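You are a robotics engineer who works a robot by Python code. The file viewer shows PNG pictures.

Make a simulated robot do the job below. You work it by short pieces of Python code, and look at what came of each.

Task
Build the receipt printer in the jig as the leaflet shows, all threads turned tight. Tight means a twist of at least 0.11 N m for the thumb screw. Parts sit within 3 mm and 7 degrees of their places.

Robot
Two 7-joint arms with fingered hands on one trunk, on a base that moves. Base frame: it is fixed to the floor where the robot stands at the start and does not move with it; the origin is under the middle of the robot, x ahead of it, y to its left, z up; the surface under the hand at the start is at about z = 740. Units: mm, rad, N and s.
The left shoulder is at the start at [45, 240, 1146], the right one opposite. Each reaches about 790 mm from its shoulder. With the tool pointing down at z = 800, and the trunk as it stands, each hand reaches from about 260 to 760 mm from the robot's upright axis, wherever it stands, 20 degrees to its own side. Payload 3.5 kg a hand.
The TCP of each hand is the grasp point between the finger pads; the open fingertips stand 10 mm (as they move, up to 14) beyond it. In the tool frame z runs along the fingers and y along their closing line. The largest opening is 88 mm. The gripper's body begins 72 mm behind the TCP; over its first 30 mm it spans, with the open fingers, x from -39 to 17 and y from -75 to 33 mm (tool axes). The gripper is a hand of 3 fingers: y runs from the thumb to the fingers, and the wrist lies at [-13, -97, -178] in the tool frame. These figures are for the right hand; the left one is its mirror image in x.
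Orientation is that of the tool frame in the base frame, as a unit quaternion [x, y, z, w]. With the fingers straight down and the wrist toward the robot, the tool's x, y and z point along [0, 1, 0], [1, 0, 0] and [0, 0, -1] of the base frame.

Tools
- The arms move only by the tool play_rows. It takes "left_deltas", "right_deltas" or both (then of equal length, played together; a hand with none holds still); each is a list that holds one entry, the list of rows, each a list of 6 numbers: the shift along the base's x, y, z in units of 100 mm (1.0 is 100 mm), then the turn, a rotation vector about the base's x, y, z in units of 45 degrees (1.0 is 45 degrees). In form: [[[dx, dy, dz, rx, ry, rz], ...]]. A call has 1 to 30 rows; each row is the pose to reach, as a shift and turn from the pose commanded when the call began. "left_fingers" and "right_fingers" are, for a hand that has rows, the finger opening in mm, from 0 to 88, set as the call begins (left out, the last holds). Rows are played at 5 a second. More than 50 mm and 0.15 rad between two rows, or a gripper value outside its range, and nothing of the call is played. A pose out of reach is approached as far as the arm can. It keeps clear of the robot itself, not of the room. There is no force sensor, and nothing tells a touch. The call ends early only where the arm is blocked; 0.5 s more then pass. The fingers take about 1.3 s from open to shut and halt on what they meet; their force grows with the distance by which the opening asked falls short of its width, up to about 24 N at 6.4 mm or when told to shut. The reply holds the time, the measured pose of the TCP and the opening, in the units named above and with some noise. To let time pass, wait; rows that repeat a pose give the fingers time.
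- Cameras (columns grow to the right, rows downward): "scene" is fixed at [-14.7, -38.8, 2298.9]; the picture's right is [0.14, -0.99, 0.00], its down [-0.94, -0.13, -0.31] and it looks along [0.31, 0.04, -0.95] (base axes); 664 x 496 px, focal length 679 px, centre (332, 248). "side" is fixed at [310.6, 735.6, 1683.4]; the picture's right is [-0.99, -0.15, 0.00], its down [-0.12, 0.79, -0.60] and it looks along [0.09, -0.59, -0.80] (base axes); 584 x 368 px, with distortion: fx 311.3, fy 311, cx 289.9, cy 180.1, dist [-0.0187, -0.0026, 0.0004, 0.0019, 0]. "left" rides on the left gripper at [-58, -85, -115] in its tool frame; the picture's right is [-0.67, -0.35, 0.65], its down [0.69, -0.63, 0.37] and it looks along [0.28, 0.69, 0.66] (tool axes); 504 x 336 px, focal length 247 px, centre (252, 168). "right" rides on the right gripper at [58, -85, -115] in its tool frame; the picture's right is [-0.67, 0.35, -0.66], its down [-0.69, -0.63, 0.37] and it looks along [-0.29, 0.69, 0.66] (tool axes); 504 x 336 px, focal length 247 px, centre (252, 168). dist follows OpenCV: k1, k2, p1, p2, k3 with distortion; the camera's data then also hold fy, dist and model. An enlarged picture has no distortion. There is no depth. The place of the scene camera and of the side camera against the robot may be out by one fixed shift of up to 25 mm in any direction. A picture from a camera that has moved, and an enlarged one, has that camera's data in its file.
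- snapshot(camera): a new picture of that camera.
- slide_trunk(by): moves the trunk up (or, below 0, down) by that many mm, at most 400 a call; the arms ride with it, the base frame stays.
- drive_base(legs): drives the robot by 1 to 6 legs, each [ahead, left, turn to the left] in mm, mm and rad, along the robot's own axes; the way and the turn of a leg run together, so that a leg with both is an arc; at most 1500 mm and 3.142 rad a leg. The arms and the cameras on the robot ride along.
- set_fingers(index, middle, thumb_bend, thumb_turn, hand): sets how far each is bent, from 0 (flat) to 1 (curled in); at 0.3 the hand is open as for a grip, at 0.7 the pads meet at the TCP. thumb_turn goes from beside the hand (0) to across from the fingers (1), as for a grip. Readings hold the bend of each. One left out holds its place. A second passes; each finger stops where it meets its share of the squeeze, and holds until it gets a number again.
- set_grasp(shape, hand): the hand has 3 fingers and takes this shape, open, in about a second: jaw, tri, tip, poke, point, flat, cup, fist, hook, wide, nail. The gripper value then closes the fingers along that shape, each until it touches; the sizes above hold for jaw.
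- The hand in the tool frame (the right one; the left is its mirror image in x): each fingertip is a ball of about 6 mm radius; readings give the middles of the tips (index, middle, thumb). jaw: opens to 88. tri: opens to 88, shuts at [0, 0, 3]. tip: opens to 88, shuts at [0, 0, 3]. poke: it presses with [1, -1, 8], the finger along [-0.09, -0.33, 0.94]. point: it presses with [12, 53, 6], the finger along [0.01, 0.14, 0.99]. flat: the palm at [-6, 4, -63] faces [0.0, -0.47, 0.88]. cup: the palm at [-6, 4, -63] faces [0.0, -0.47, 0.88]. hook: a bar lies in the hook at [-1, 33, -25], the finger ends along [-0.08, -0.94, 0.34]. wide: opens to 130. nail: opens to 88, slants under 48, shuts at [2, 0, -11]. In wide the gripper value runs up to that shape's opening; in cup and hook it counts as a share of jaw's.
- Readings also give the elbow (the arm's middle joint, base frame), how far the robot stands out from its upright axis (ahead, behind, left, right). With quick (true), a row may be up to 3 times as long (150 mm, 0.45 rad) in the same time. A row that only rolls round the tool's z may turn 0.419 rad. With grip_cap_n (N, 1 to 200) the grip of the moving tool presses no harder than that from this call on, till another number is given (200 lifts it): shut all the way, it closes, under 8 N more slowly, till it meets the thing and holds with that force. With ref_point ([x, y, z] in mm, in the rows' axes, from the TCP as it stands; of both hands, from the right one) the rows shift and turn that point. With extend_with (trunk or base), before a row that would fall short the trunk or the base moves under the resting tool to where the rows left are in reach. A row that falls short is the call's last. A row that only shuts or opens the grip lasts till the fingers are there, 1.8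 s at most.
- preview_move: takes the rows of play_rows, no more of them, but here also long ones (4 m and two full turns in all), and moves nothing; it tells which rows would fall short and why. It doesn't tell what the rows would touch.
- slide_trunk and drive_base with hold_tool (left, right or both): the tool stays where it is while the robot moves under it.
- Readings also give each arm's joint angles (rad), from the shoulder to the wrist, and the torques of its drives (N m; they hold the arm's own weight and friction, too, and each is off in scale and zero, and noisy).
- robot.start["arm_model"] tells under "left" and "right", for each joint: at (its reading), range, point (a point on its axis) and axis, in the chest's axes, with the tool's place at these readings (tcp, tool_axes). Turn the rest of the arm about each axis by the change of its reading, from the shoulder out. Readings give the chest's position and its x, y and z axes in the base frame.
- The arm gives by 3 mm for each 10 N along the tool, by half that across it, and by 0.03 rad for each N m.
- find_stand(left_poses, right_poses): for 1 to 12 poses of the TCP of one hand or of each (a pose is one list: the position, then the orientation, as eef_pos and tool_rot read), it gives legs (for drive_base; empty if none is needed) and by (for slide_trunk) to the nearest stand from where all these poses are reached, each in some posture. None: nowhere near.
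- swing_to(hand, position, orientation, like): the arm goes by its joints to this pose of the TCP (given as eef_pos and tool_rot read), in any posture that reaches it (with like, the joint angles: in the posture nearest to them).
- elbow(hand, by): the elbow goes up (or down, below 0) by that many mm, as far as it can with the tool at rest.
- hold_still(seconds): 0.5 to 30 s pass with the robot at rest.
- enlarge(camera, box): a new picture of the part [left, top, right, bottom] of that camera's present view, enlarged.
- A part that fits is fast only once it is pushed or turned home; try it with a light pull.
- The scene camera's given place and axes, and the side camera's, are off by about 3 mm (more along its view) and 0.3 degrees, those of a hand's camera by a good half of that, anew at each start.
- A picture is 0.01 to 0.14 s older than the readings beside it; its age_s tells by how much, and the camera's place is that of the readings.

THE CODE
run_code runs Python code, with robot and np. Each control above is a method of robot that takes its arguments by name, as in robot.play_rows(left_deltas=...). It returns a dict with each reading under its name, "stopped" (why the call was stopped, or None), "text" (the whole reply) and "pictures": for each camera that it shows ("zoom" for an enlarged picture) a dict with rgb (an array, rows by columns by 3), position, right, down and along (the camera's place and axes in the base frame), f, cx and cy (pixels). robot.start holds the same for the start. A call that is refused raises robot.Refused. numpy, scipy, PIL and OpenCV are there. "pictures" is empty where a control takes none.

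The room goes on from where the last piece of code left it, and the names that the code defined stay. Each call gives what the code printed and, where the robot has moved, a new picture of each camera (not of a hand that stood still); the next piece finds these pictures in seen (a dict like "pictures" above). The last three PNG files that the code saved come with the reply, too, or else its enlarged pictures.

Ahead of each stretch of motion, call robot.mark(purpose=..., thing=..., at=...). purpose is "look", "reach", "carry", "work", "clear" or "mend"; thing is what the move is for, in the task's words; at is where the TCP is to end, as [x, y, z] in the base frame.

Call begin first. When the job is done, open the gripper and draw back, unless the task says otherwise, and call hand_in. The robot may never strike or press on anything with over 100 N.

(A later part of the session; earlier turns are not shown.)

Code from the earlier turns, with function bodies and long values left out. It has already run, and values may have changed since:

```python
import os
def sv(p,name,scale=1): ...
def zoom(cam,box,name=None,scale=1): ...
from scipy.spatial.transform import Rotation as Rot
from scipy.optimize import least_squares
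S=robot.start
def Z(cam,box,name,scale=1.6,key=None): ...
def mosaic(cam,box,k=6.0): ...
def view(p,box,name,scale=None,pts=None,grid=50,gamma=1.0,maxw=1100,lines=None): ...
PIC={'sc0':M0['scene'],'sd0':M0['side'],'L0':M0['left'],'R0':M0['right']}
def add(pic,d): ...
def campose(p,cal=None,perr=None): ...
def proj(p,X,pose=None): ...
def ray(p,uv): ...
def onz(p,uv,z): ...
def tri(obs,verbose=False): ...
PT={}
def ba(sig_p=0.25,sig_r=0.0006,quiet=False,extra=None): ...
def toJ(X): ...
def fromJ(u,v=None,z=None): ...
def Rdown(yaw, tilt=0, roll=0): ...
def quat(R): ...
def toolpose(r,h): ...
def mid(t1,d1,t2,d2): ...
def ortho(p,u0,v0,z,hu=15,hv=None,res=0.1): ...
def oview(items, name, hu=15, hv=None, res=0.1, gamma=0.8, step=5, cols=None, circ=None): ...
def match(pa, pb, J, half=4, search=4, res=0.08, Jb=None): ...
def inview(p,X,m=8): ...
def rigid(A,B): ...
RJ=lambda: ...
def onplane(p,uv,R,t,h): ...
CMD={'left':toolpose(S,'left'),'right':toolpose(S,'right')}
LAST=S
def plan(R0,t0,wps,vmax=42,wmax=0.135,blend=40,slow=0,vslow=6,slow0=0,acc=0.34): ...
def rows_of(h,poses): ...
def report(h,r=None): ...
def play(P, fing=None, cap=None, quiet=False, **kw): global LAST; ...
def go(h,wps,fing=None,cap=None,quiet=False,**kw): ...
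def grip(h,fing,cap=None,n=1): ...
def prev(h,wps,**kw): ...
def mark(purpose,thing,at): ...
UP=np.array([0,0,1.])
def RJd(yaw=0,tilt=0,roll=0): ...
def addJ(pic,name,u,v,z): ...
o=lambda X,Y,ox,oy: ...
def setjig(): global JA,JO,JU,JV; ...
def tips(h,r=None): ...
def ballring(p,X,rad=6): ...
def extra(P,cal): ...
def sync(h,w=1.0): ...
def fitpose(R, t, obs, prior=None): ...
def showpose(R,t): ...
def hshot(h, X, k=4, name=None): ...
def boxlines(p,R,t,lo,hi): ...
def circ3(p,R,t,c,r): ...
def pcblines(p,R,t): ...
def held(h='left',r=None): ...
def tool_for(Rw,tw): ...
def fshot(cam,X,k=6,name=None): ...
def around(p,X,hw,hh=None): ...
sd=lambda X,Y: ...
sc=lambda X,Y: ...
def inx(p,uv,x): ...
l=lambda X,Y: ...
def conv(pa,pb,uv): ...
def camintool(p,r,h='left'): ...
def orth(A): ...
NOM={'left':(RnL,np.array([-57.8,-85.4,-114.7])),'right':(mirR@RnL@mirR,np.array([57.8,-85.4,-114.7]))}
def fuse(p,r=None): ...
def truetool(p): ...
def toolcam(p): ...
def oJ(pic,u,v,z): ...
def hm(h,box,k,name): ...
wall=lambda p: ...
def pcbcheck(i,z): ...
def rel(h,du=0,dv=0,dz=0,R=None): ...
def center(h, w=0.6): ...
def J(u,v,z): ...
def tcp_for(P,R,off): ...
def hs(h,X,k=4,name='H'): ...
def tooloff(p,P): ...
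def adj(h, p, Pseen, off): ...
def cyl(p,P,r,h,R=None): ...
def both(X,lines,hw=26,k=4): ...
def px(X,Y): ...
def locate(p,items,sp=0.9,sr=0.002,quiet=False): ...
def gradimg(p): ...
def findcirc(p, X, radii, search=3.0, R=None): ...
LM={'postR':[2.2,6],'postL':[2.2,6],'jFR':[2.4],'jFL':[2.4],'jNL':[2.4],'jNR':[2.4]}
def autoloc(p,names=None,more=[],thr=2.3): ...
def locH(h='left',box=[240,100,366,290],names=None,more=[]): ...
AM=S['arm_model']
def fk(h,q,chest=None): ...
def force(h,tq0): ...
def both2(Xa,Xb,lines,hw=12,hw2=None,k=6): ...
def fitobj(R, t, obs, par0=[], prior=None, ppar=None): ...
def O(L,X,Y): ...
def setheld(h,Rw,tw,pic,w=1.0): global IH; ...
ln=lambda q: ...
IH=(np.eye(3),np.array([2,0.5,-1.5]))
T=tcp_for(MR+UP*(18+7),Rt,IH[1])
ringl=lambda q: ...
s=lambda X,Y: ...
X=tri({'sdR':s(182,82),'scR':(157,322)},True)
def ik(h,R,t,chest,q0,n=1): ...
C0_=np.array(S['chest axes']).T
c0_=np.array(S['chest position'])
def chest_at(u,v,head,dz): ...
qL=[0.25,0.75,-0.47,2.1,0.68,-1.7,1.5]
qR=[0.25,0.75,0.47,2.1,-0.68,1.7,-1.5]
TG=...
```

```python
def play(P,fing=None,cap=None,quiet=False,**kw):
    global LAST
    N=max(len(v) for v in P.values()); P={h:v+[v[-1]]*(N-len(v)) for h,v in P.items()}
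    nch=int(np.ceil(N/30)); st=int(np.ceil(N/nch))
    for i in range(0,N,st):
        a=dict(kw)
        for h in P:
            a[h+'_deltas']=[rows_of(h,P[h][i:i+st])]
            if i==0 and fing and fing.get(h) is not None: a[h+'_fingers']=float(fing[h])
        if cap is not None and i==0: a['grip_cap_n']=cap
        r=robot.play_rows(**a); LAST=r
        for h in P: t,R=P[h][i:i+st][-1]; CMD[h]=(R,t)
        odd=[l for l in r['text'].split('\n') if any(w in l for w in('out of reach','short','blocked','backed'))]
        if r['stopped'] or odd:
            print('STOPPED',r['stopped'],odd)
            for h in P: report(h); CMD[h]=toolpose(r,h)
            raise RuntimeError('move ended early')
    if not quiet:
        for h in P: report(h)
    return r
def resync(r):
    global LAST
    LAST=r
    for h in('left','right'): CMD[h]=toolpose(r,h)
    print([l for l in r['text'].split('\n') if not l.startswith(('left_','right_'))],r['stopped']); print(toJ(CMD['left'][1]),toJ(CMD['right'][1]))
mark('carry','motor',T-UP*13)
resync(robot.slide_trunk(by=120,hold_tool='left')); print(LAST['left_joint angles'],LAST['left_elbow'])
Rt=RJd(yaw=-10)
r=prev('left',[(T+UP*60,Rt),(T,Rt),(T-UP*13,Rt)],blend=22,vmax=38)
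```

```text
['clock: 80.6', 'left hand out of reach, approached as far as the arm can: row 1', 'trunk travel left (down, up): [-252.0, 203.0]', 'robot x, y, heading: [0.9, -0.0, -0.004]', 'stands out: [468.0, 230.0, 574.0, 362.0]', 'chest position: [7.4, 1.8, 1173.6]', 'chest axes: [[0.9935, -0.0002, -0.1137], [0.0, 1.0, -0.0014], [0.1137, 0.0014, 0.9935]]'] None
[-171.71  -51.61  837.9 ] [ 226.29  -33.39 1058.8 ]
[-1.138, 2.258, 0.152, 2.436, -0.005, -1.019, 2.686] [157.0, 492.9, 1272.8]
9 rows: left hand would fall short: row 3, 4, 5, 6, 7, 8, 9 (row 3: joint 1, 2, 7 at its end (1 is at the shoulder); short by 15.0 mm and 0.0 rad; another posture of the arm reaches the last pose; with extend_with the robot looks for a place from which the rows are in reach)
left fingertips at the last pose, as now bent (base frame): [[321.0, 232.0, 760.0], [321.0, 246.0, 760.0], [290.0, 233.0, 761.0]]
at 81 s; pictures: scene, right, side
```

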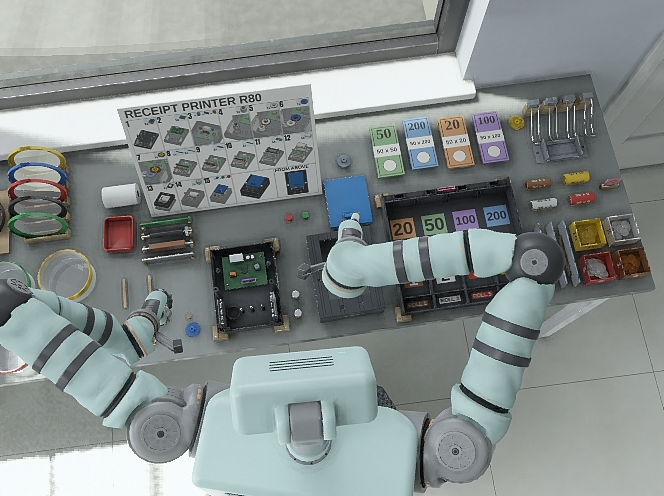

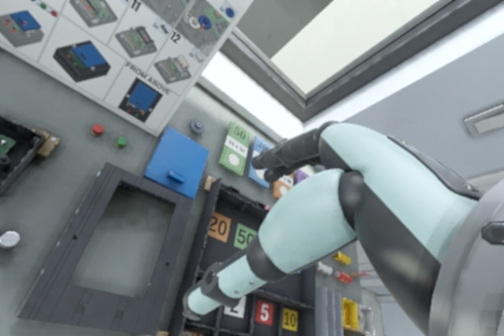

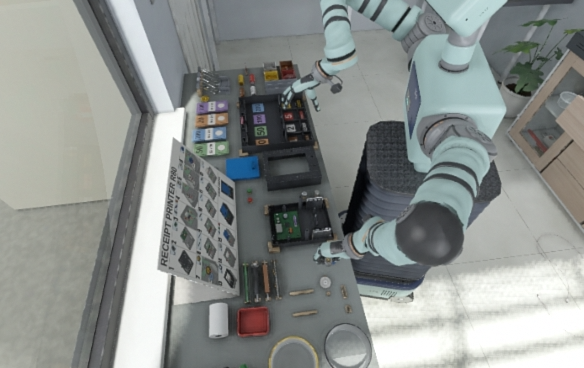

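```python
mark('mend','motor',CMD['left'][1])
resync(robot.elbow(hand='left',by=-280)); print(LAST['left_joint angles'],LAST['left_elbow'])
```

```text
['clock: 81.0', 'left hand out of reach, approached as far as the arm can: row 1', 'trunk travel left (down, up): [-252.0, 203.0]', 'robot x, y, heading: [0.9, -0.0, -0.004]', 'stands out: [469.0, 230.0, 574.0, 363.0]', 'chest position: [7.4, 1.5, 1173.6]', 'chest axes: [[0.9935, -0.0002, -0.1137], [0.0001, 1.0, -0.0011], [0.1137, 0.0011, 0.9935]]'] None
[-171.27  -51.53  838.2 ] [ 227.6   -32.53 1059.5 ]
[-1.138, 2.258, 0.154, 2.436, -0.003, -1.019, 2.684] [157.0, 492.9, 1272.8]
at 81 s; pictures: scene, side
```

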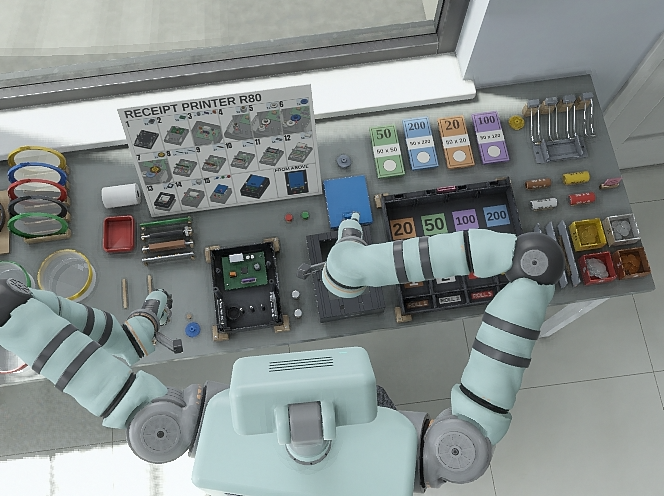

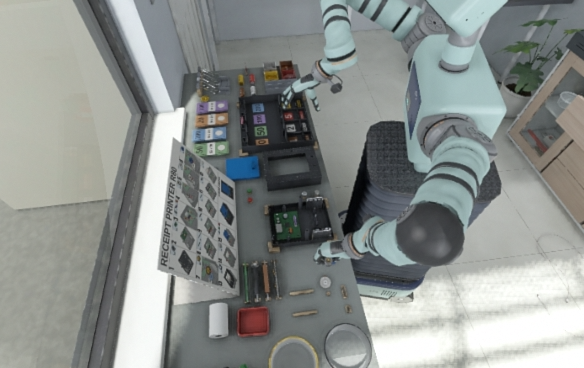

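```python
def chest_now(): return np.array(LAST['chest axes']).T,np.array(LAST['chest position'])
def chest_pred(dz,u=None,v=None,head=0):
    # dz: trunk height against the start
    b=0.142-dz*0.00105; C=Rot.from_euler('y',b).as_matrix(); c=np.array([13.6-dz*0.24,1.5,1149+dz*0.92])
    if u is None: return C,c
    Q=Rot.from_euler('z',head).as_matrix(); return Q@C,J(u,v,0)+Q@c
def margin(h,q): lo,hi=np.array(AM[h]['range']).T; return np.minimum(q-lo,hi-q).min()
def sols(h,R,t,chest,n=40,seed=0):
    lo,hi=np.array(AM[h]['range']).T; rng=np.random.default_rng(seed); out=[]
    for k in range(n):
        e,q=ik(h,R,t,chest,rng.uniform(lo,hi),1)
        if e<2: out.append(q)
    return sorted(out,key=lambda q:-margin(h,q))
for nm,P,ch in (('now',CMD['left'][1],chest_now()),('above ring, trunk as now',T+UP*60,chest_now()),('above ring +120',T+UP*60,chest_pred(120))):
    print(nm)
    for q in sols('left',Rt,P,ch,30)[:9]: print('  ',q,'m %.2f'%margin('left',q),'elbow',fk('left',q,ch)[3][3])
```

```text
now
   [-0.62  1.41 -0.04  2.47  0.53 -1.01  1.53] m 0.05 elbow [ -24.45  534.05 1140.8 ]
   [-0.6   1.03  0.1   2.47  0.75 -1.17  1.11] m 0.05 elbow [ -81.01  492.92 1056.8 ]
   [ 2.93  2.04  2.43  2.4   2.75  0.91 -1.55] m 0.04 elbow [  61.84  530.42 1225.17]
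   [ 2.83  2.05  2.53  2.4   0.1  -0.9   2.05] m 0.04 elbow [  57.72  530.79 1222.61]
   [-0.5   0.53  0.27  2.47  0.94 -1.48  0.69] m 0.04 elbow [-104.32  392.4   953.26]
   [-0.49  0.53  0.28  2.47  0.94 -1.48  0.69] m 0.04 elbow [-104.2   391.19  952.34]
   [-0.5   1.69 -0.27  2.47  0.33 -0.95  1.9 ] m 0.04 elbow [  33.2   541.1  1197.36]
   [ 2.93  2.04  2.43  2.4   0.09 -0.91  2.07] m 0.04 elbow [  61.83  530.42 1225.17]
   [-0.5   0.53  0.28  2.47  0.94 -1.48  0.69] m 0.04 elbow [-104.3   392.23  953.13]
above ring, trunk as now
above ring +120
   [-0.4   0.01 -0.12  2.21  0.31 -1.39  0.52] m 0.30 elbow [-74.09 237.58 972.41]
   [-0.39  0.09 -0.16  2.21  0.31 -1.4   0.61] m 0.30 elbow [-73.26 258.94 972.77]
   [-0.17  0.7  -0.57  2.22  0.38 -1.46  1.36] m 0.29 elbow [  -7.78  423.67 1021.38]
   [ 0.07  0.96 -0.88  2.24  0.4  -1.47  1.74] m 0.28 elbow [  57.32  473.34 1070.31]
   [ 0.16  1.01 -0.99  2.24  0.41 -1.48  1.84] m 0.27 elbow [  77.14  481.23 1085.05]
   [ 0.19  1.03 -1.02  2.24  0.41 -1.48  1.87] m 0.27 elbow [  83.25  483.13 1089.58]
   [ 1.16  1.   -2.18  2.24  0.43 -1.49  2.74] m 0.26 elbow [ 258.43  438.32 1213.17]
   [-0.4  -0.36  0.09  2.21  0.29 -1.35  0.08] m 0.04 elbow [-56.75 133.62 987.51]
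   [ 1.44  0.76 -2.53  2.23  2.73  1.49 -0.89] m 0.04 elbow [ 313.67  365.59 1249.29]
at 81 s; pictures: none, as the robot has not moved
```

```python
resync(robot.slide_trunk(by=95)); q0=np.array(LAST['left_joint angles']); print(q0,np.degrees(Rot.from_matrix(CMD['left'][0]@Rt.T).as_rotvec()))
ch=chest_now()
for z in (880,900):
    P=T.copy(); P[2]=z
    e,q1=ik('left',Rt,P,ch,[-0.17,0.7,-0.57,2.22,0.38,-1.46,1.36]); print(z,e,q1)
    for s_ in np.linspace(0,1,7):
        R,t,ax,pt=fk('left',q0+(q1-q0)*s_,ch); print('   ',toJ(t),'tilt %.0f'%np.degrees(np.arccos(-R[2,2])),'elbow',pt[3])
```

```text
['clock: 82.2', 'left hand out of reach, approached as far as the arm can: row 1', 'trunk travel left (down, up): [-301.0, 153.0]', 'robot x, y, heading: [0.9, -0.0, -0.004]', 'stands out: [469.0, 230.0, 527.0, 362.0]', 'chest position: [-7.2, 1.8, 1225.8]', 'chest axes: [[0.9978, -0.0001, -0.0662], [0.0, 1.0, -0.0013], [0.0662, 0.0013, 0.9978]]'] None
[-172.56  -51.67  887.  ] [ 226.97  -31.82 1106.3 ]
[-1.16  2.53  0.07  2.39 -0.06 -1.07  3.01] [-0.08 -0.09  0.2 ]
880 0.001833593374204435 [-0.15  0.62 -0.37  2.47  0.62 -1.81  1.33]
    [-171.37  -52.02  888.92] tilt 0 elbow [ 200.91  449.9  1340.36]
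    [-225.95  -16.55  923.78] tilt 14 elbow [ 120.27  500.35 1340.34]
    [-263.42  -13.49  933.77] tilt 20 elbow [  42.7   531.77 1301.12]
    [-266.98  -26.47  917.56] tilt 21 elbow [ -15.64  539.92 1229.35]
    [-226.89  -40.6   888.8 ] tilt 15 elbow [ -43.83  521.89 1138.96]
    [-144.84  -49.27  869.52] tilt 8 elbow [ -38.69  476.93 1047.98]
    [-34.11 -55.83 880.  ] tilt 0 elbow [ -5.44 407.2  974.41]
900 10.836161043418382 [-0.23 -0.21  0.    2.47  0.45 -1.86  0.47]
    [-171.37  -52.02  888.92] tilt 0 elbow [ 200.91  449.9  1340.36]
    [-227.31   -9.33  931.38] tilt 17 elbow [  87.09  516.91 1324.98]
    [-273.4    -6.76  945.57] tilt 27 elbow [ -20.69  538.13 1252.56]
    [-283.93  -25.85  926.96] tilt 27 elbow [ -92.01  507.5  1142.99]
    [-242.81  -45.18  892.45] tilt 21 elbow [-111.3   427.67 1030.38]
    [-152.1   -52.32  872.03] tilt 11 elbow [-82.45 310.95 951.53]
    [-31.54 -48.53 892.78] tilt 0 elbow [-26.2  178.15 933.64]
at 82 s; pictures: scene, right, left, side
```

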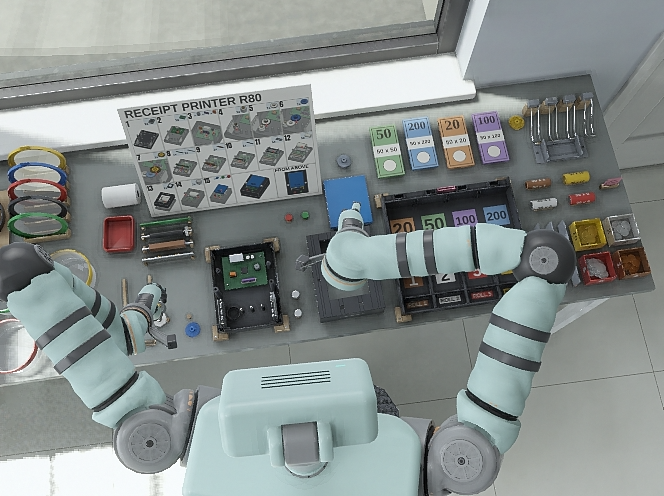

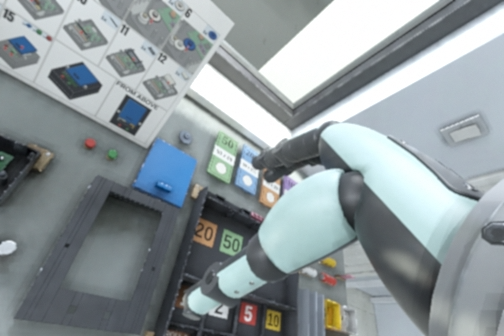

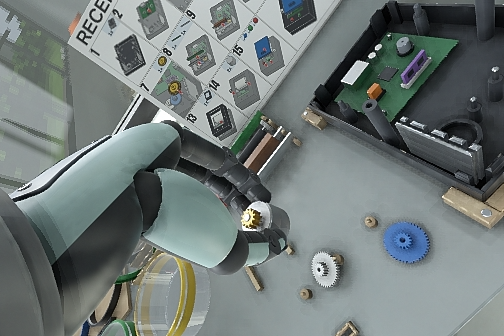

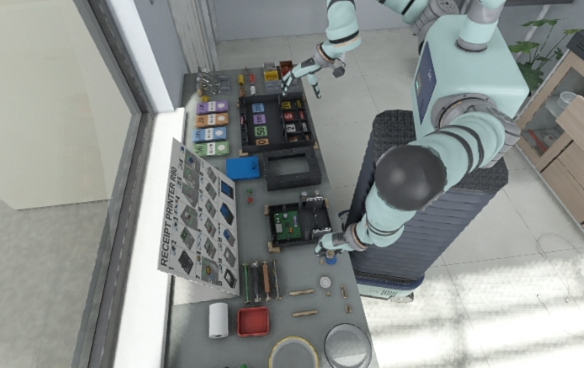

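```python
for k,(h,P,y) in TG.items():
    if h=='left': e,q=ik(h,RJd(yaw=y),P,ch,qL,2); print(k,round(e),q)
P=T.copy(); P[2]=858
e,q1=ik('left',Rt,P,ch,[0.0,0.8,-0.6,2.35,0.6,-1.7,1.5]); print(e,q1)
print([toJ(fk('left',q0+(q1-q0)*s_,ch)[1]).round() for s_ in np.linspace(0.6,1,6)])
mark('carry','motor',P)
resync(robot.swing_to(hand='left',position=P.tolist(),orientation=quat(Rt),like=q1.tolist())); print(LAST['left_joint angles'],LAST['left_elbow'],LAST['left_opening'])
```

```text
ringHi 0 [-0.07  0.83 -0.6   2.36  0.48 -1.6   1.53]
ring 0 [-0.07  0.8  -0.72  2.13  0.26 -1.34  1.52]
g2 0 [ 0.    0.57 -0.66  2.3   0.44 -1.91  1.71]
wg 0 [-0.34  1.14 -0.49  2.01  0.2  -0.87  1.61]
bar 0 [ 0.34  0.85 -0.46  1.29  0.74 -0.87  0.92]
slot 0 [-0.07  0.6  -0.69  2.34  0.37 -1.87  1.72]
roll 0 [ 0.56  0.77 -0.24  0.66  1.12 -0.71  0.09]
6.582810540693571e-05 [-0.06  0.83 -0.56  2.42  0.56 -1.68  1.54]
[array([-251.,  -32.,  893.]), array([-224.,  -37.,  877.]), array([-188.,  -42.,  864.]), array([-143.,  -46.,  855.]), array([-91., -50., 853.]), array([-34., -56., 858.])]
Traceback (most recent call last):
  File "code84", line 8, in <module>
    resync(robot.swing_to(hand='left',position=P.tolist(),orientation=quat(Rt),like=q1.tolist())); print(LAST['left_joint angles'],LAST['left_elbow'],LAST['left_opening'])
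           ~~~~~~~~~~~~~~^^^^^^^^^^^^^^^^^^^^^^^^^^^^^^^^^^^^^^^^^^^^^^^^^^^^^^^^^^^^^^^^^^^^^^^
Refused: it found no way there; nothing moved
at 82 s; pictures: scene, side
```

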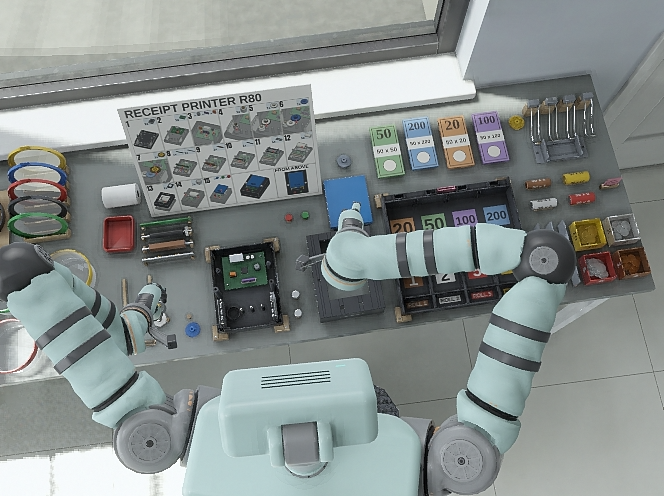

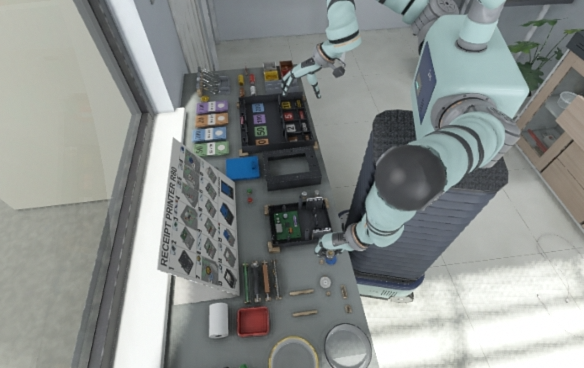

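```python
for P in (J(-45,-30,862),J(-90,-20,865),J(-150,0,865),J(-172,30,880)):
    e,q1=ik('left',Rt,P,ch,[0.0,0.9,-0.5,2.3,0.6,-1.5,1.5])
    zmin=min(fk('left',q0+(q1-q0)*s_,ch)[1][2] for s_ in np.linspace(0,1,15)); print(toJ(P),q1,zmin)
    mark('mend','motor',P)
    try:
        r=robot.swing_to(hand='left',position=P.tolist(),orientation=quat(Rt),like=q1.tolist()); resync(r); print(LAST['left_joint angles'],LAST['left_elbow'],LAST['left_opening']); break
    except robot.Refused as ex: print(ex)
```

```text
[-45. -30. 862.] [-0.01  0.89 -0.52  2.37  0.64 -1.63  1.52] 858.504306607351
it found no way there; nothing moved
[-90. -20. 865.] [-0.1   1.06 -0.42  2.36  0.66 -1.43  1.46] 864.9999573624646
['clock: 85.9', 'trunk travel left (down, up): [-301.0, 153.0]', 'robot x, y, heading: [0.9, -0.0, -0.004]', 'stands out: [469.0, 230.0, 575.0, 363.0]', 'chest position: [-7.6, 1.7, 1226.1]', 'chest axes: [[0.9979, -0.0001, -0.0654], [0.0, 1.0, -0.0011], [0.0654, 0.0011, 0.9979]]'] None
[-89.77 -19.69 865.3 ] [ 226.37  -32.79 1106.9 ]
[-0.105, 1.052, -0.415, 2.367, 0.663, -1.435, 1.463] [18.8, 496.4, 1063.4] 18.5
at 86 s; pictures: scene, left, side
```

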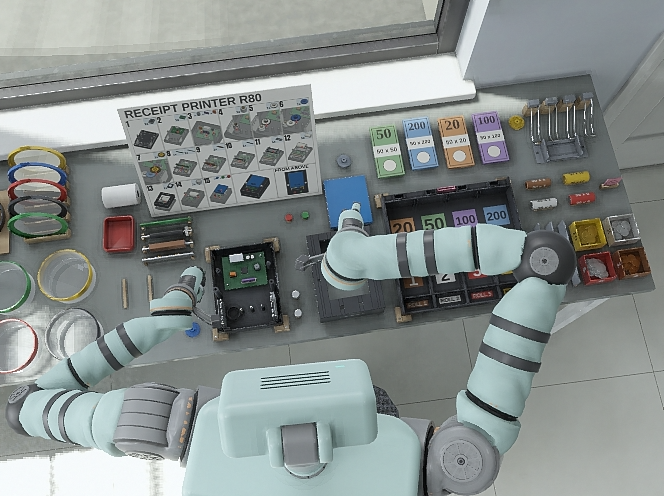

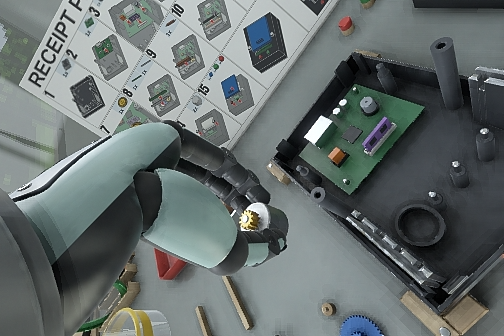

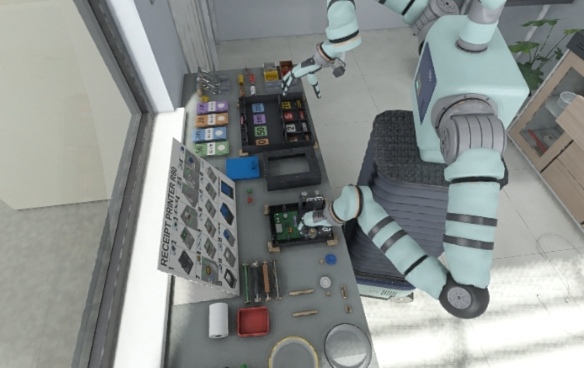

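```python
hm('left',[260,20,504,336],4,'L10')
autoloc('L10',['postR','postL','jNL','jFL'])
oview([('L10',*toJ(PT[n]),[1.2,2]) for n in('gp1','gp2','gp3')]+[('L10',-36,-55,753,[13,16])],'a',hu=18,res=0.125,step=5,gamma=0.6)
r=prev('left',[(J(-36,-50,850),Rt),(T+UP*50,Rt),(T,Rt),(T-UP*13,Rt)],blend=22,vmax=30)
```

```text
[('postR', np.float64(3.0)), ('postL', np.float64(3.3)), ('jFL', np.float64(2.9))]
perr [-0.05 -0.38  0.68] [-0.02  0.5   0.07] res [ 0.1 -0.  -0.2 -0.2  0.1  0.3]
8 rows: every row is in reach
left fingertips at the last pose, as now bent (base frame): [[321.0, 232.0, 760.0], [320.0, 247.0, 759.0], [292.0, 233.0, 761.0]]
at 86 s; pictures: scene, side, a.png
```

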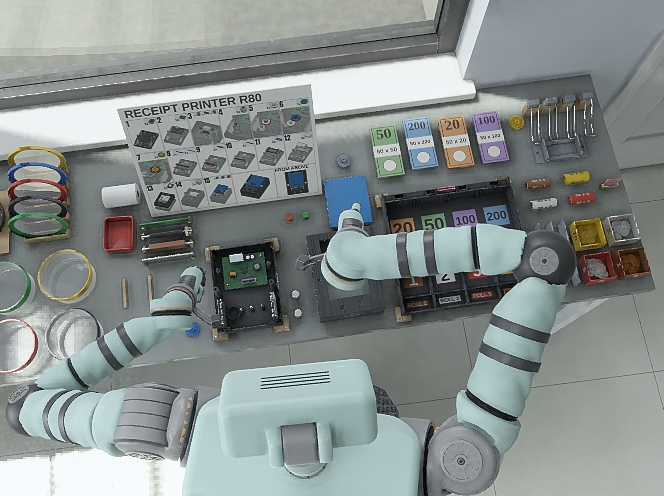

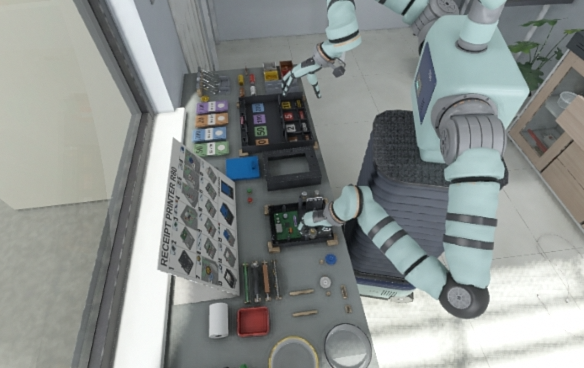

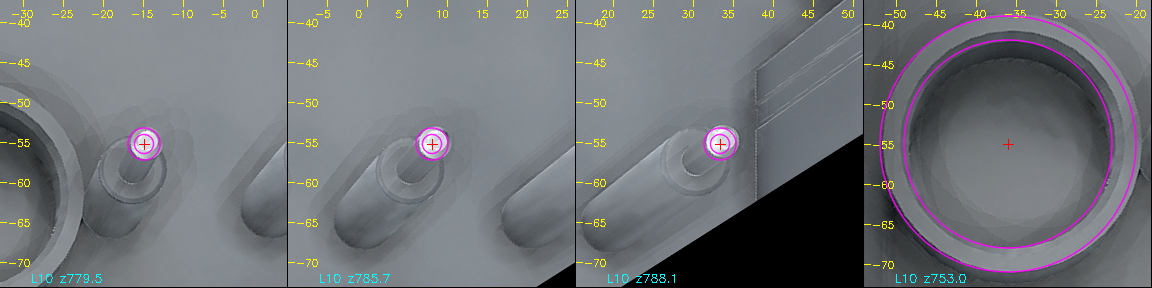

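```python
MR=J(-35.9,-54.9,753.3)
mark('carry','motor',T-UP*13)
go('left',[(J(-34,-53,852),Rt),(T+UP*45,Rt),(T+UP*1,Rt)],blend=22,vmax=28,slow=25,vslow=12); print(LAST['left_fingertips'],LAST['left_joint angles'])
R,t=toolpose(LAST,'left'); Pb=R@IH[1]+t
both(MR+UP*15,lambda q:cyl(q,Pb,12.5,18)+ringl(q),hw=30,k=3)
```

```text
left t=88.1 J [-35.17 -54.24 777.3 ] off [-1.05  1.6  -0.2 ] rot off [ 0.06 -0.1   0.04] open 19.0 
[[-5.2, 12.5, 2.4], [8.9, 14.2, 2.6], [-0.3, -16.9, 1.2]] [-0.075, 0.801, -0.688, 2.176, 0.304, -1.384, 1.508]
at 88 s; pictures: scene, left, side, ab.png
```

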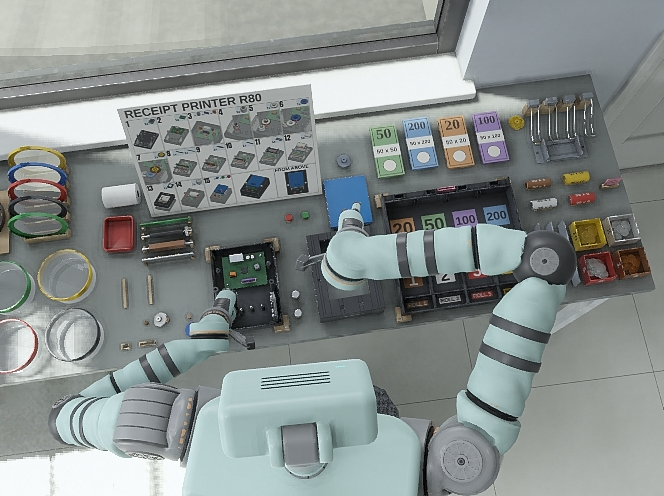

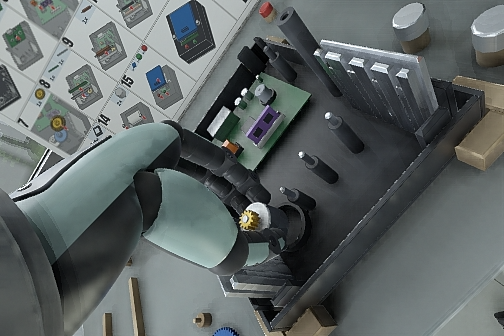

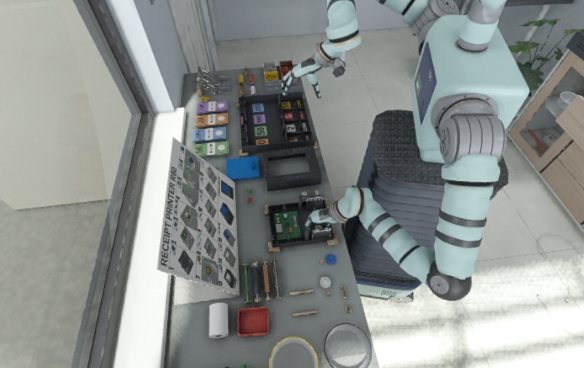

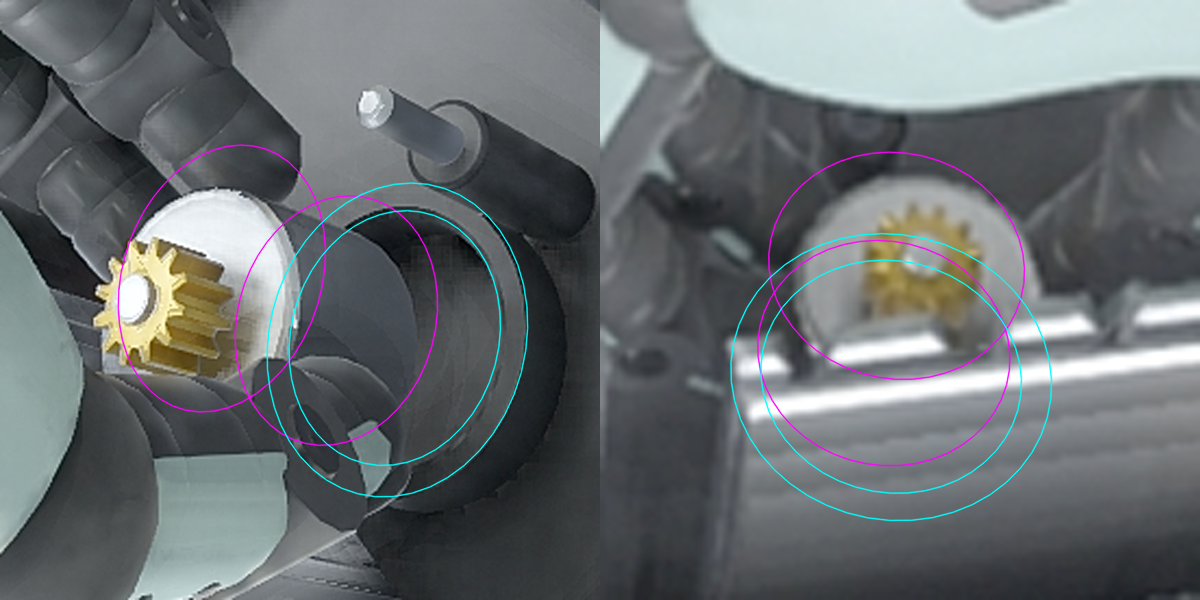

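```python
def fitobj(R,t,obs,par0=[],prior=None,ppar=None):
    n=len(par0); A=np.linspace(0,2*np.pi,181)
    def f(x):
        R2=Rot.from_rotvec(RJ()@x[3:6]).as_matrix()@R; r=[]; par=np.array(par0)+x[6:]; t2=t+RJ()@x[:3]
        for p,L,uv in obs:
            p_=PIC[p] if isinstance(p,str) else p; L_=L(par) if callable(L) else L
            s=np.linalg.norm(t-p_['position'])/p_['f']/(0.12 if p_['cam'] in NOM else 0.25)
            if isinstance(L_[0],str):
                q=proj(p_,np.stack([L_[1]*np.cos(A),L_[1]*np.sin(A),0*A+L_[2]],1)@R2.T+t2); i=np.linalg.norm((q[1:]+q[:-1])/2-uv,axis=1).argmin(); q=q[i:i+2]
            else: q=proj(p_,np.array(L_,float)@R2.T+t2)
            if q.ndim==1: r.append((q-uv)*s)
            else:
                d=q[1]-q[0]; d/=np.linalg.norm(d); w=np.array(uv)-q[0]; r.append([(d[0]*w[1]-d[1]*w[0])*s])
        r.append(x[:6]/np.array(prior if prior is not None else [5,5,5,.3,.3,.3])); r.append(x[6:]/np.array(ppar if ppar else [3]*n))
        return np.concatenate(r)
    s=least_squares(f,np.zeros(6+n),x_scale=[1,1,1,.03,.03,.03]+[1]*n,diff_step=None); x=s.x
    R2=Rot.from_rotvec(RJ()@x[3:6]).as_matrix()@R; t2=t+RJ()@x[:3]
    print('res/sigma',s.fun[:-6-n].round(1),'par',np.array(par0)+x[6:]); showpose(R2,t2)
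    return R2,t2
ROUND=[6,6,6,.3,.3,1e-3]
LM.update(gp1=[1.1,1.9],gp2=[1.1,1.9],gp3=[1.1,1.9])
for n in('gp1','gp2','gp3'): PT[n]=PT[n]+UP*0.5
locH(box=[262,100,388,215],names=['gp1','gp2','gp3'])
obs=[O((0,0,8.3),131,297),O((0,0,8.3),917,258)]+[O(('c',12.3,0),*q) for q in((215,188),(296,300),(265,214),(150,222),(915,175),(798,285),(1039,290),(830,205))]+[O(('c',12.4,-17.8),*q) for q in((418,350),(390,262))]
Rh,th=fitobj(RJ(),Pb,obs,prior=ROUND); print('bottom',toJ(th-Rh[:,2]*18))
both(MR+UP*15,lambda q:[],hw=30,k=3); locH(box=[262,100,388,215],names=['gp1','gp2','gp3'])
view(PIC['H'],[0,0,504,336],'c',scale=2,grid=0,gamma=0.6,lines=cyl(PIC['H'],th,12.5,18,Rh)+ringl(PIC['H'])); os.remove('ab.png')
```

```text
[('gp1', np.float64(3.2)), ('gp2', np.float64(3.1)), ('gp3', np.float64(3.1))]
perr [ 0.49 -0.2   1.76] [ 0.01 -0.03 -0.04] res [-0.  -0.  -0.1  0.1  0.2 -0.1]
res/sigma [-0.6  1.1  1.1 -1.6  1.1  1.  -2.3  0.5  1.  -3.4 -1.3  0.1  0.9 -0.6] par []
J [-41.02 -54.43 780.41] rot [-1.95 -2.23  0.  ]
bottom [-40.32 -55.04 762.43]
[('gp1', np.float64(3.2)), ('gp2', np.float64(3.1)), ('gp3', np.float64(3.1))]
perr [ 0.49 -0.2   1.76] [ 0.01 -0.03 -0.04] res [-0.  -0.  -0.1  0.1  0.2 -0.1]
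at 88 s; pictures: c.png
```

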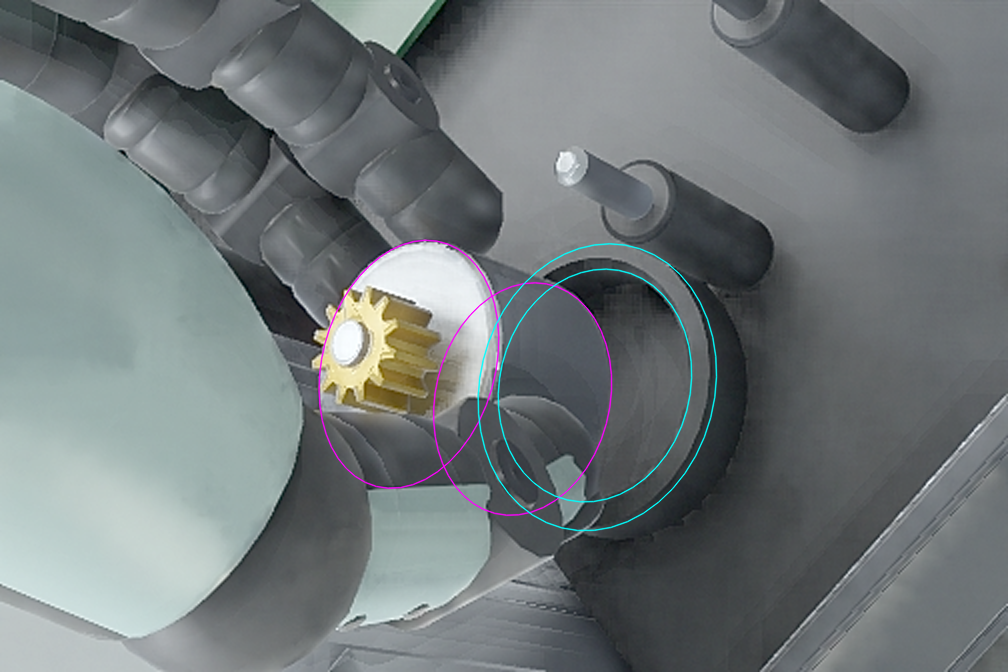

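```python
MR=J(-35.9,-54.9,754)
setheld('left',Rh,th,'H',0.7)
def upright(Rw):
    # the least turn that stands a round part upright
    a=np.cross(Rw[:,2],UP); s=np.linalg.norm(a)
    return Rot.from_rotvec(a/s*np.arcsin(s)).as_matrix()@Rw if s>1e-9 else Rw
Ru=upright(Rh)
go('left',[tool_for(Ru,MR+UP*(18+5)),tool_for(Ru,MR+UP*(18+2))],vmax=4); TQ0=np.array(LAST['left_joint torques'])
both(MR+UP*12,lambda q:cyl(q,MR+UP*20,12.5,18)+ringl(q),hw=26,k=3.5)
locH(box=[262,100,388,215],names=['gp1','gp2','gp3'])
Rt_,tt_=truetool('H'); print('by the hand camera',toJ(Rt_@IH[1]+tt_),toJ(Rt_@(IH[1]-IH[0][:,2]*18)+tt_))
```

```text
true-aim [-1.31  0.96  1.5 ] [ 0.01 -0.03  0.01]
in hand [ 5.59 -0.53 -1.41]
left t=89.3 J [-29.32 -55.98 770.1 ] off [ 1.04 -0.68 -2.26] rot off [-0.3  -0.1  -0.03] open 18.5 
[('gp2', np.float64(2.8)), ('gp3', np.float64(1.8))]
perr [-0.74  0.55  0.64] [ 0.03 -0.02  0.02] res [-0.  0.]
by the hand camera [-36.06 -55.71 772.06] [-36.04 -55.8  754.06]
at 89 s; pictures: scene, left, side, ab.png
```

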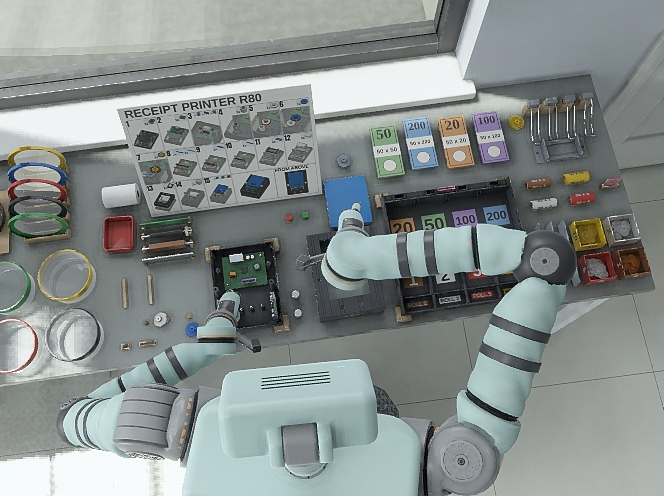

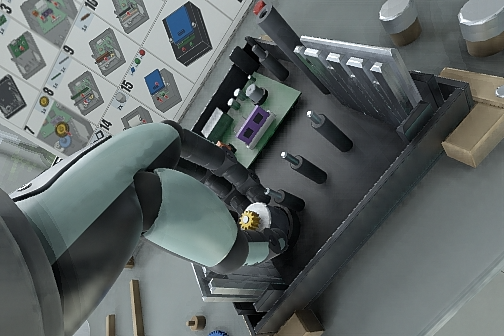

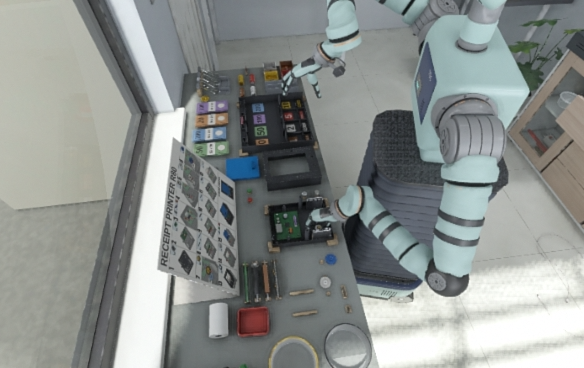

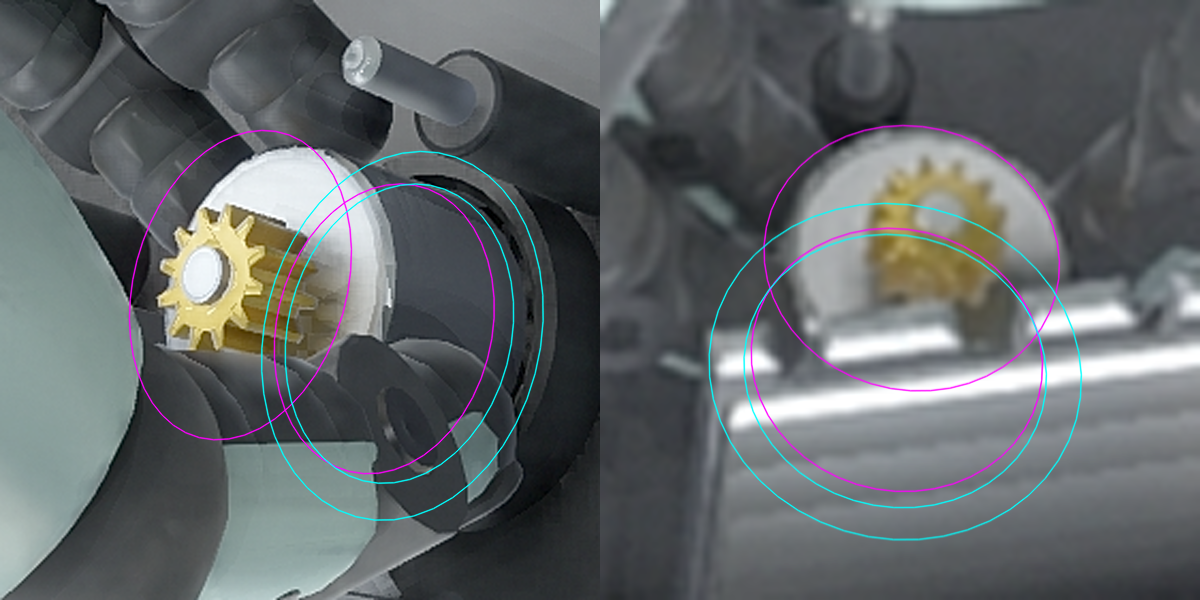

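```python
locate('H',[('gp1',px(356,59)[1]),('gp2',conv(PIC['HW'],PIC['H'],findcirc('HW',PT['gp2'],[1.1,1.9])[0]))])
X=tri([px(201,274),px(938,212)],True); print(toJ(X))
d=toJ(MR)-toJ(X); dv=np.clip(d[1]*0.7,-1.2,1.2); du=np.clip(d[0]*0.7,-1,1)
mark('work','motor',rel('left',du,dv,-8)[0])
a=rel('left',du,dv,0.3)
play({'left':[a,a]+plan(a[1],a[0],[(a[0]-UP*5,a[1])],vmax=2)}); print(force('left',TQ0))
both(MR+UP*12,lambda q:cyl(q,MR+UP*13,12.5,18)[:1]+ringl(q),hw=26,k=3.5)
```

```text
perr [-0.78  0.69  0.65] [ 0.04 -0.03  0.01] res [-0.1 -0.   0.   0. ]
[306.68 236.45 780.88] res [ 0.   0.1 -0.2 -0.1]
[-35.71 -56.6  780.88]
left t=91.0 J [-28.97 -55.15 765.4 ] off [ 1.52 -1.04 -2.26] rot off [-0.3  -0.1  -0.03] open 18.5 
[-0.24 -0.59  0.78]
at 91 s; pictures: scene, left, side, ab.png
```

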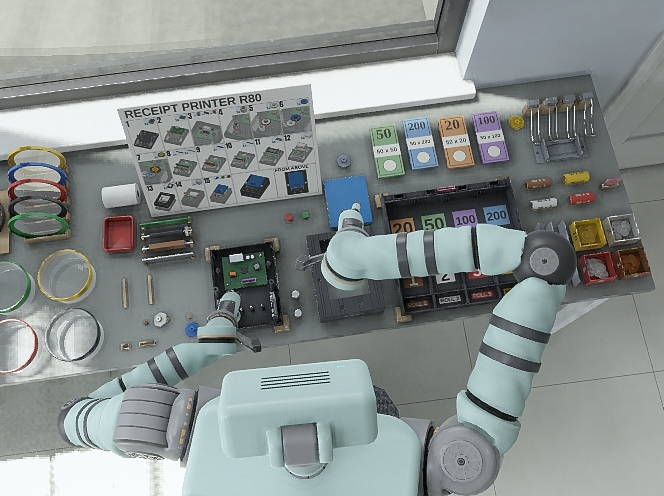

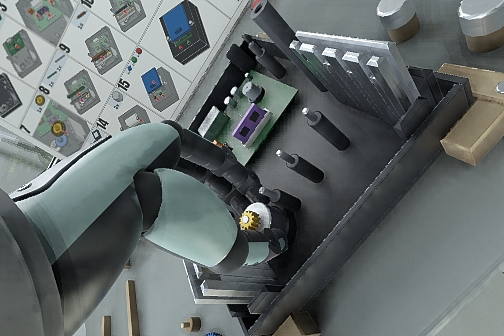

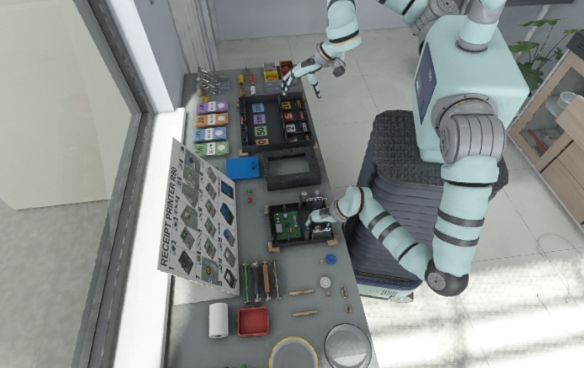

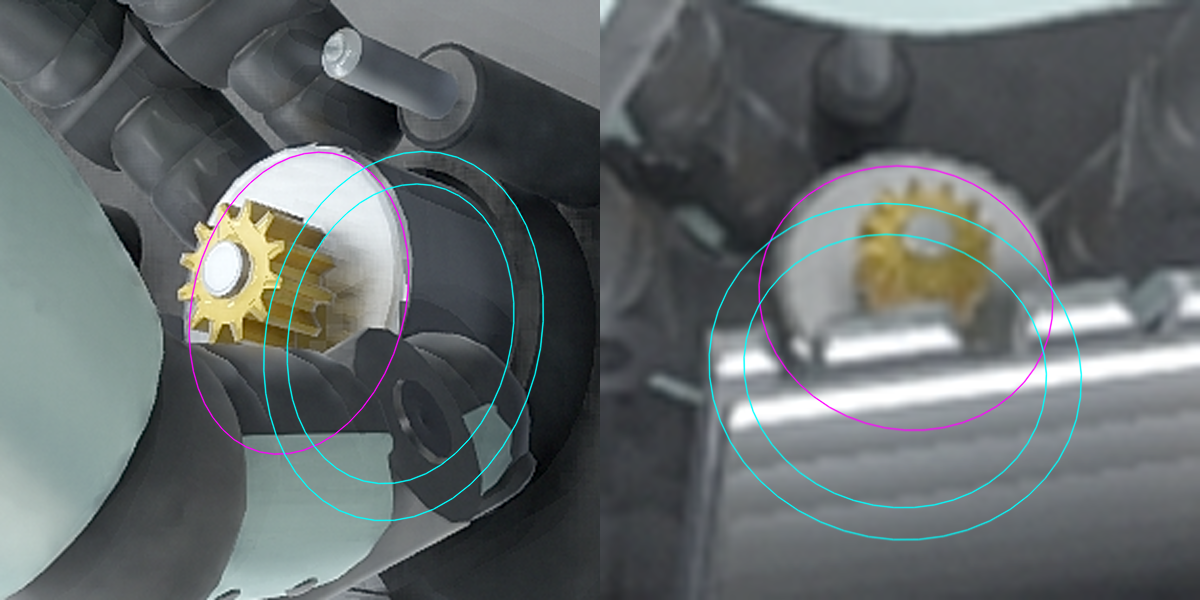

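```python
def topof(Xh,Xs,pin='gp1'):
    pass
go('left',[rel('left',0,0.2,-9)],vmax=2.5,cap=24); print(force('left',TQ0),LAST['left_fingertips'])
both(MR+UP*12,lambda q:cyl(q,J(-35.9,-54.9,764.5),12.5,18)[:1]+ringl(q),hw=26,k=3.5)
```

```text
left t=92.6 J [-30.22 -54.46 761.9 ] off [ 0.27 -0.55  3.24] rot off [-0.04 -0.08 -0.04] open 16.2 
[-0.6  -1.84 14.04] [[-5.3, 11.3, 1.9], [8.9, 14.2, 2.6], [-0.1, -15.1, 2.1]]
at 93 s; pictures: scene, left, side, ab.png
```

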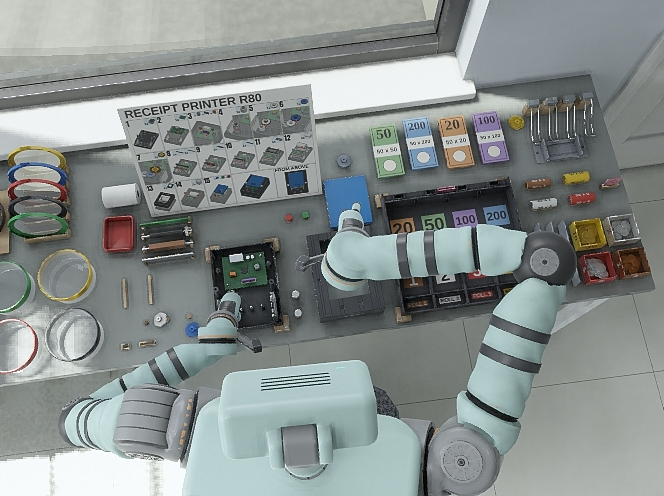

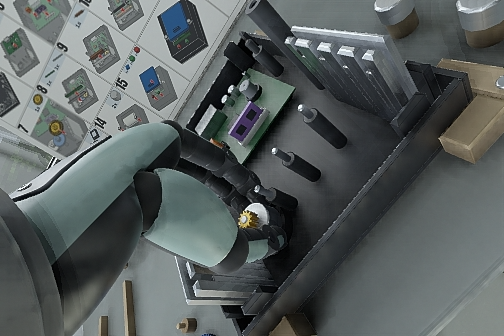

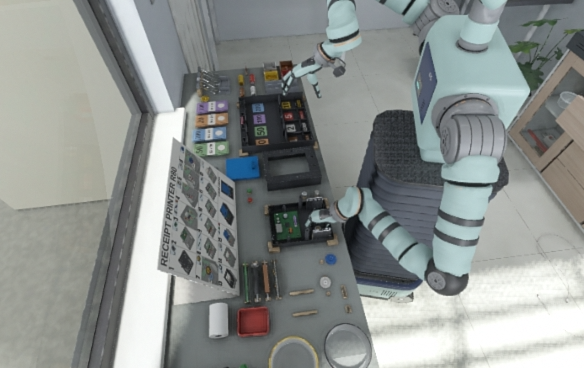

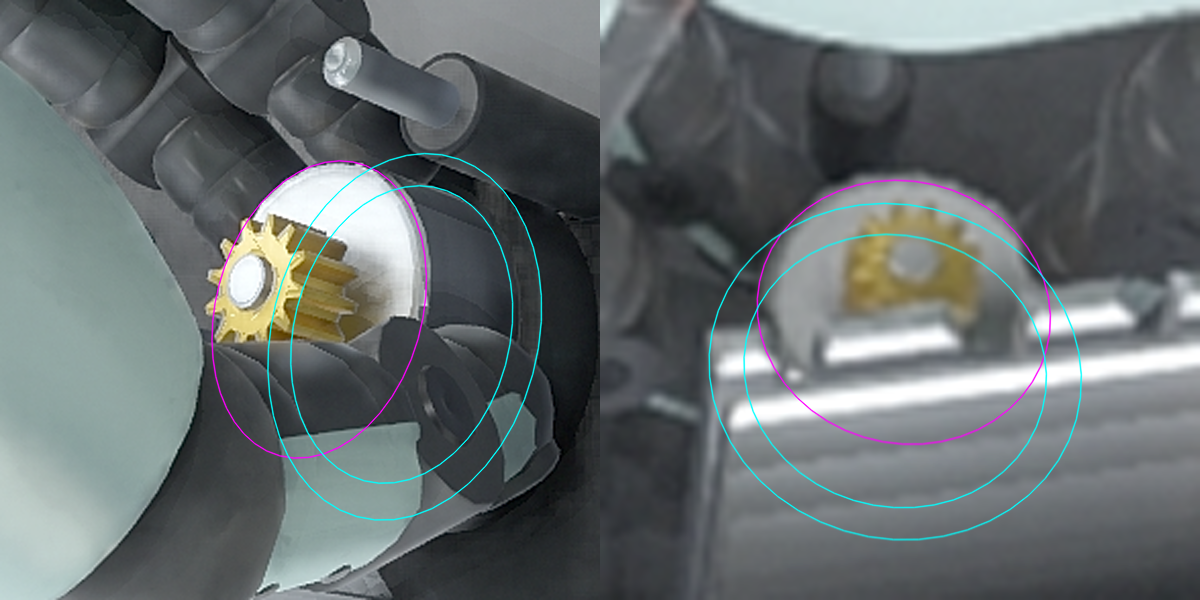

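```python
locate('H',[('gp1',px(338,62)[1])]); print(toJ(tri([px(247,282),px(913,258)],True)))
go('left',[rel('left',0,0,7.8)],vmax=4); print(force('left',TQ0),LAST['left_fingertips'])
both(MR+UP*12,lambda q:cyl(q,J(-35.9,-54.9,764.5),12.5,18)[:1]+ringl(q),hw=26,k=3.5)
```

```text
perr [-0.02  0.31  0.34] [ 0.01 -0.02 -0.  ] res [-0. -0.]
[308.39 236.77 773.25] res [ 0.   0.2 -0.5 -0.4]
[-35.53 -54.87 773.25]
left t=93.9 J [-30.68 -54.22 765.6 ] off [-0.18 -0.31 -0.86] rot off [-0.14 -0.14 -0.12] open 15.2 
[-0.89 -1.5   1.8 ] [[-5.2, 11.5, 3.4], [9.3, 14.3, 3.7], [-0.1, -15.1, 2.1]]
at 94 s; pictures: scene, left, side, ab.png
```

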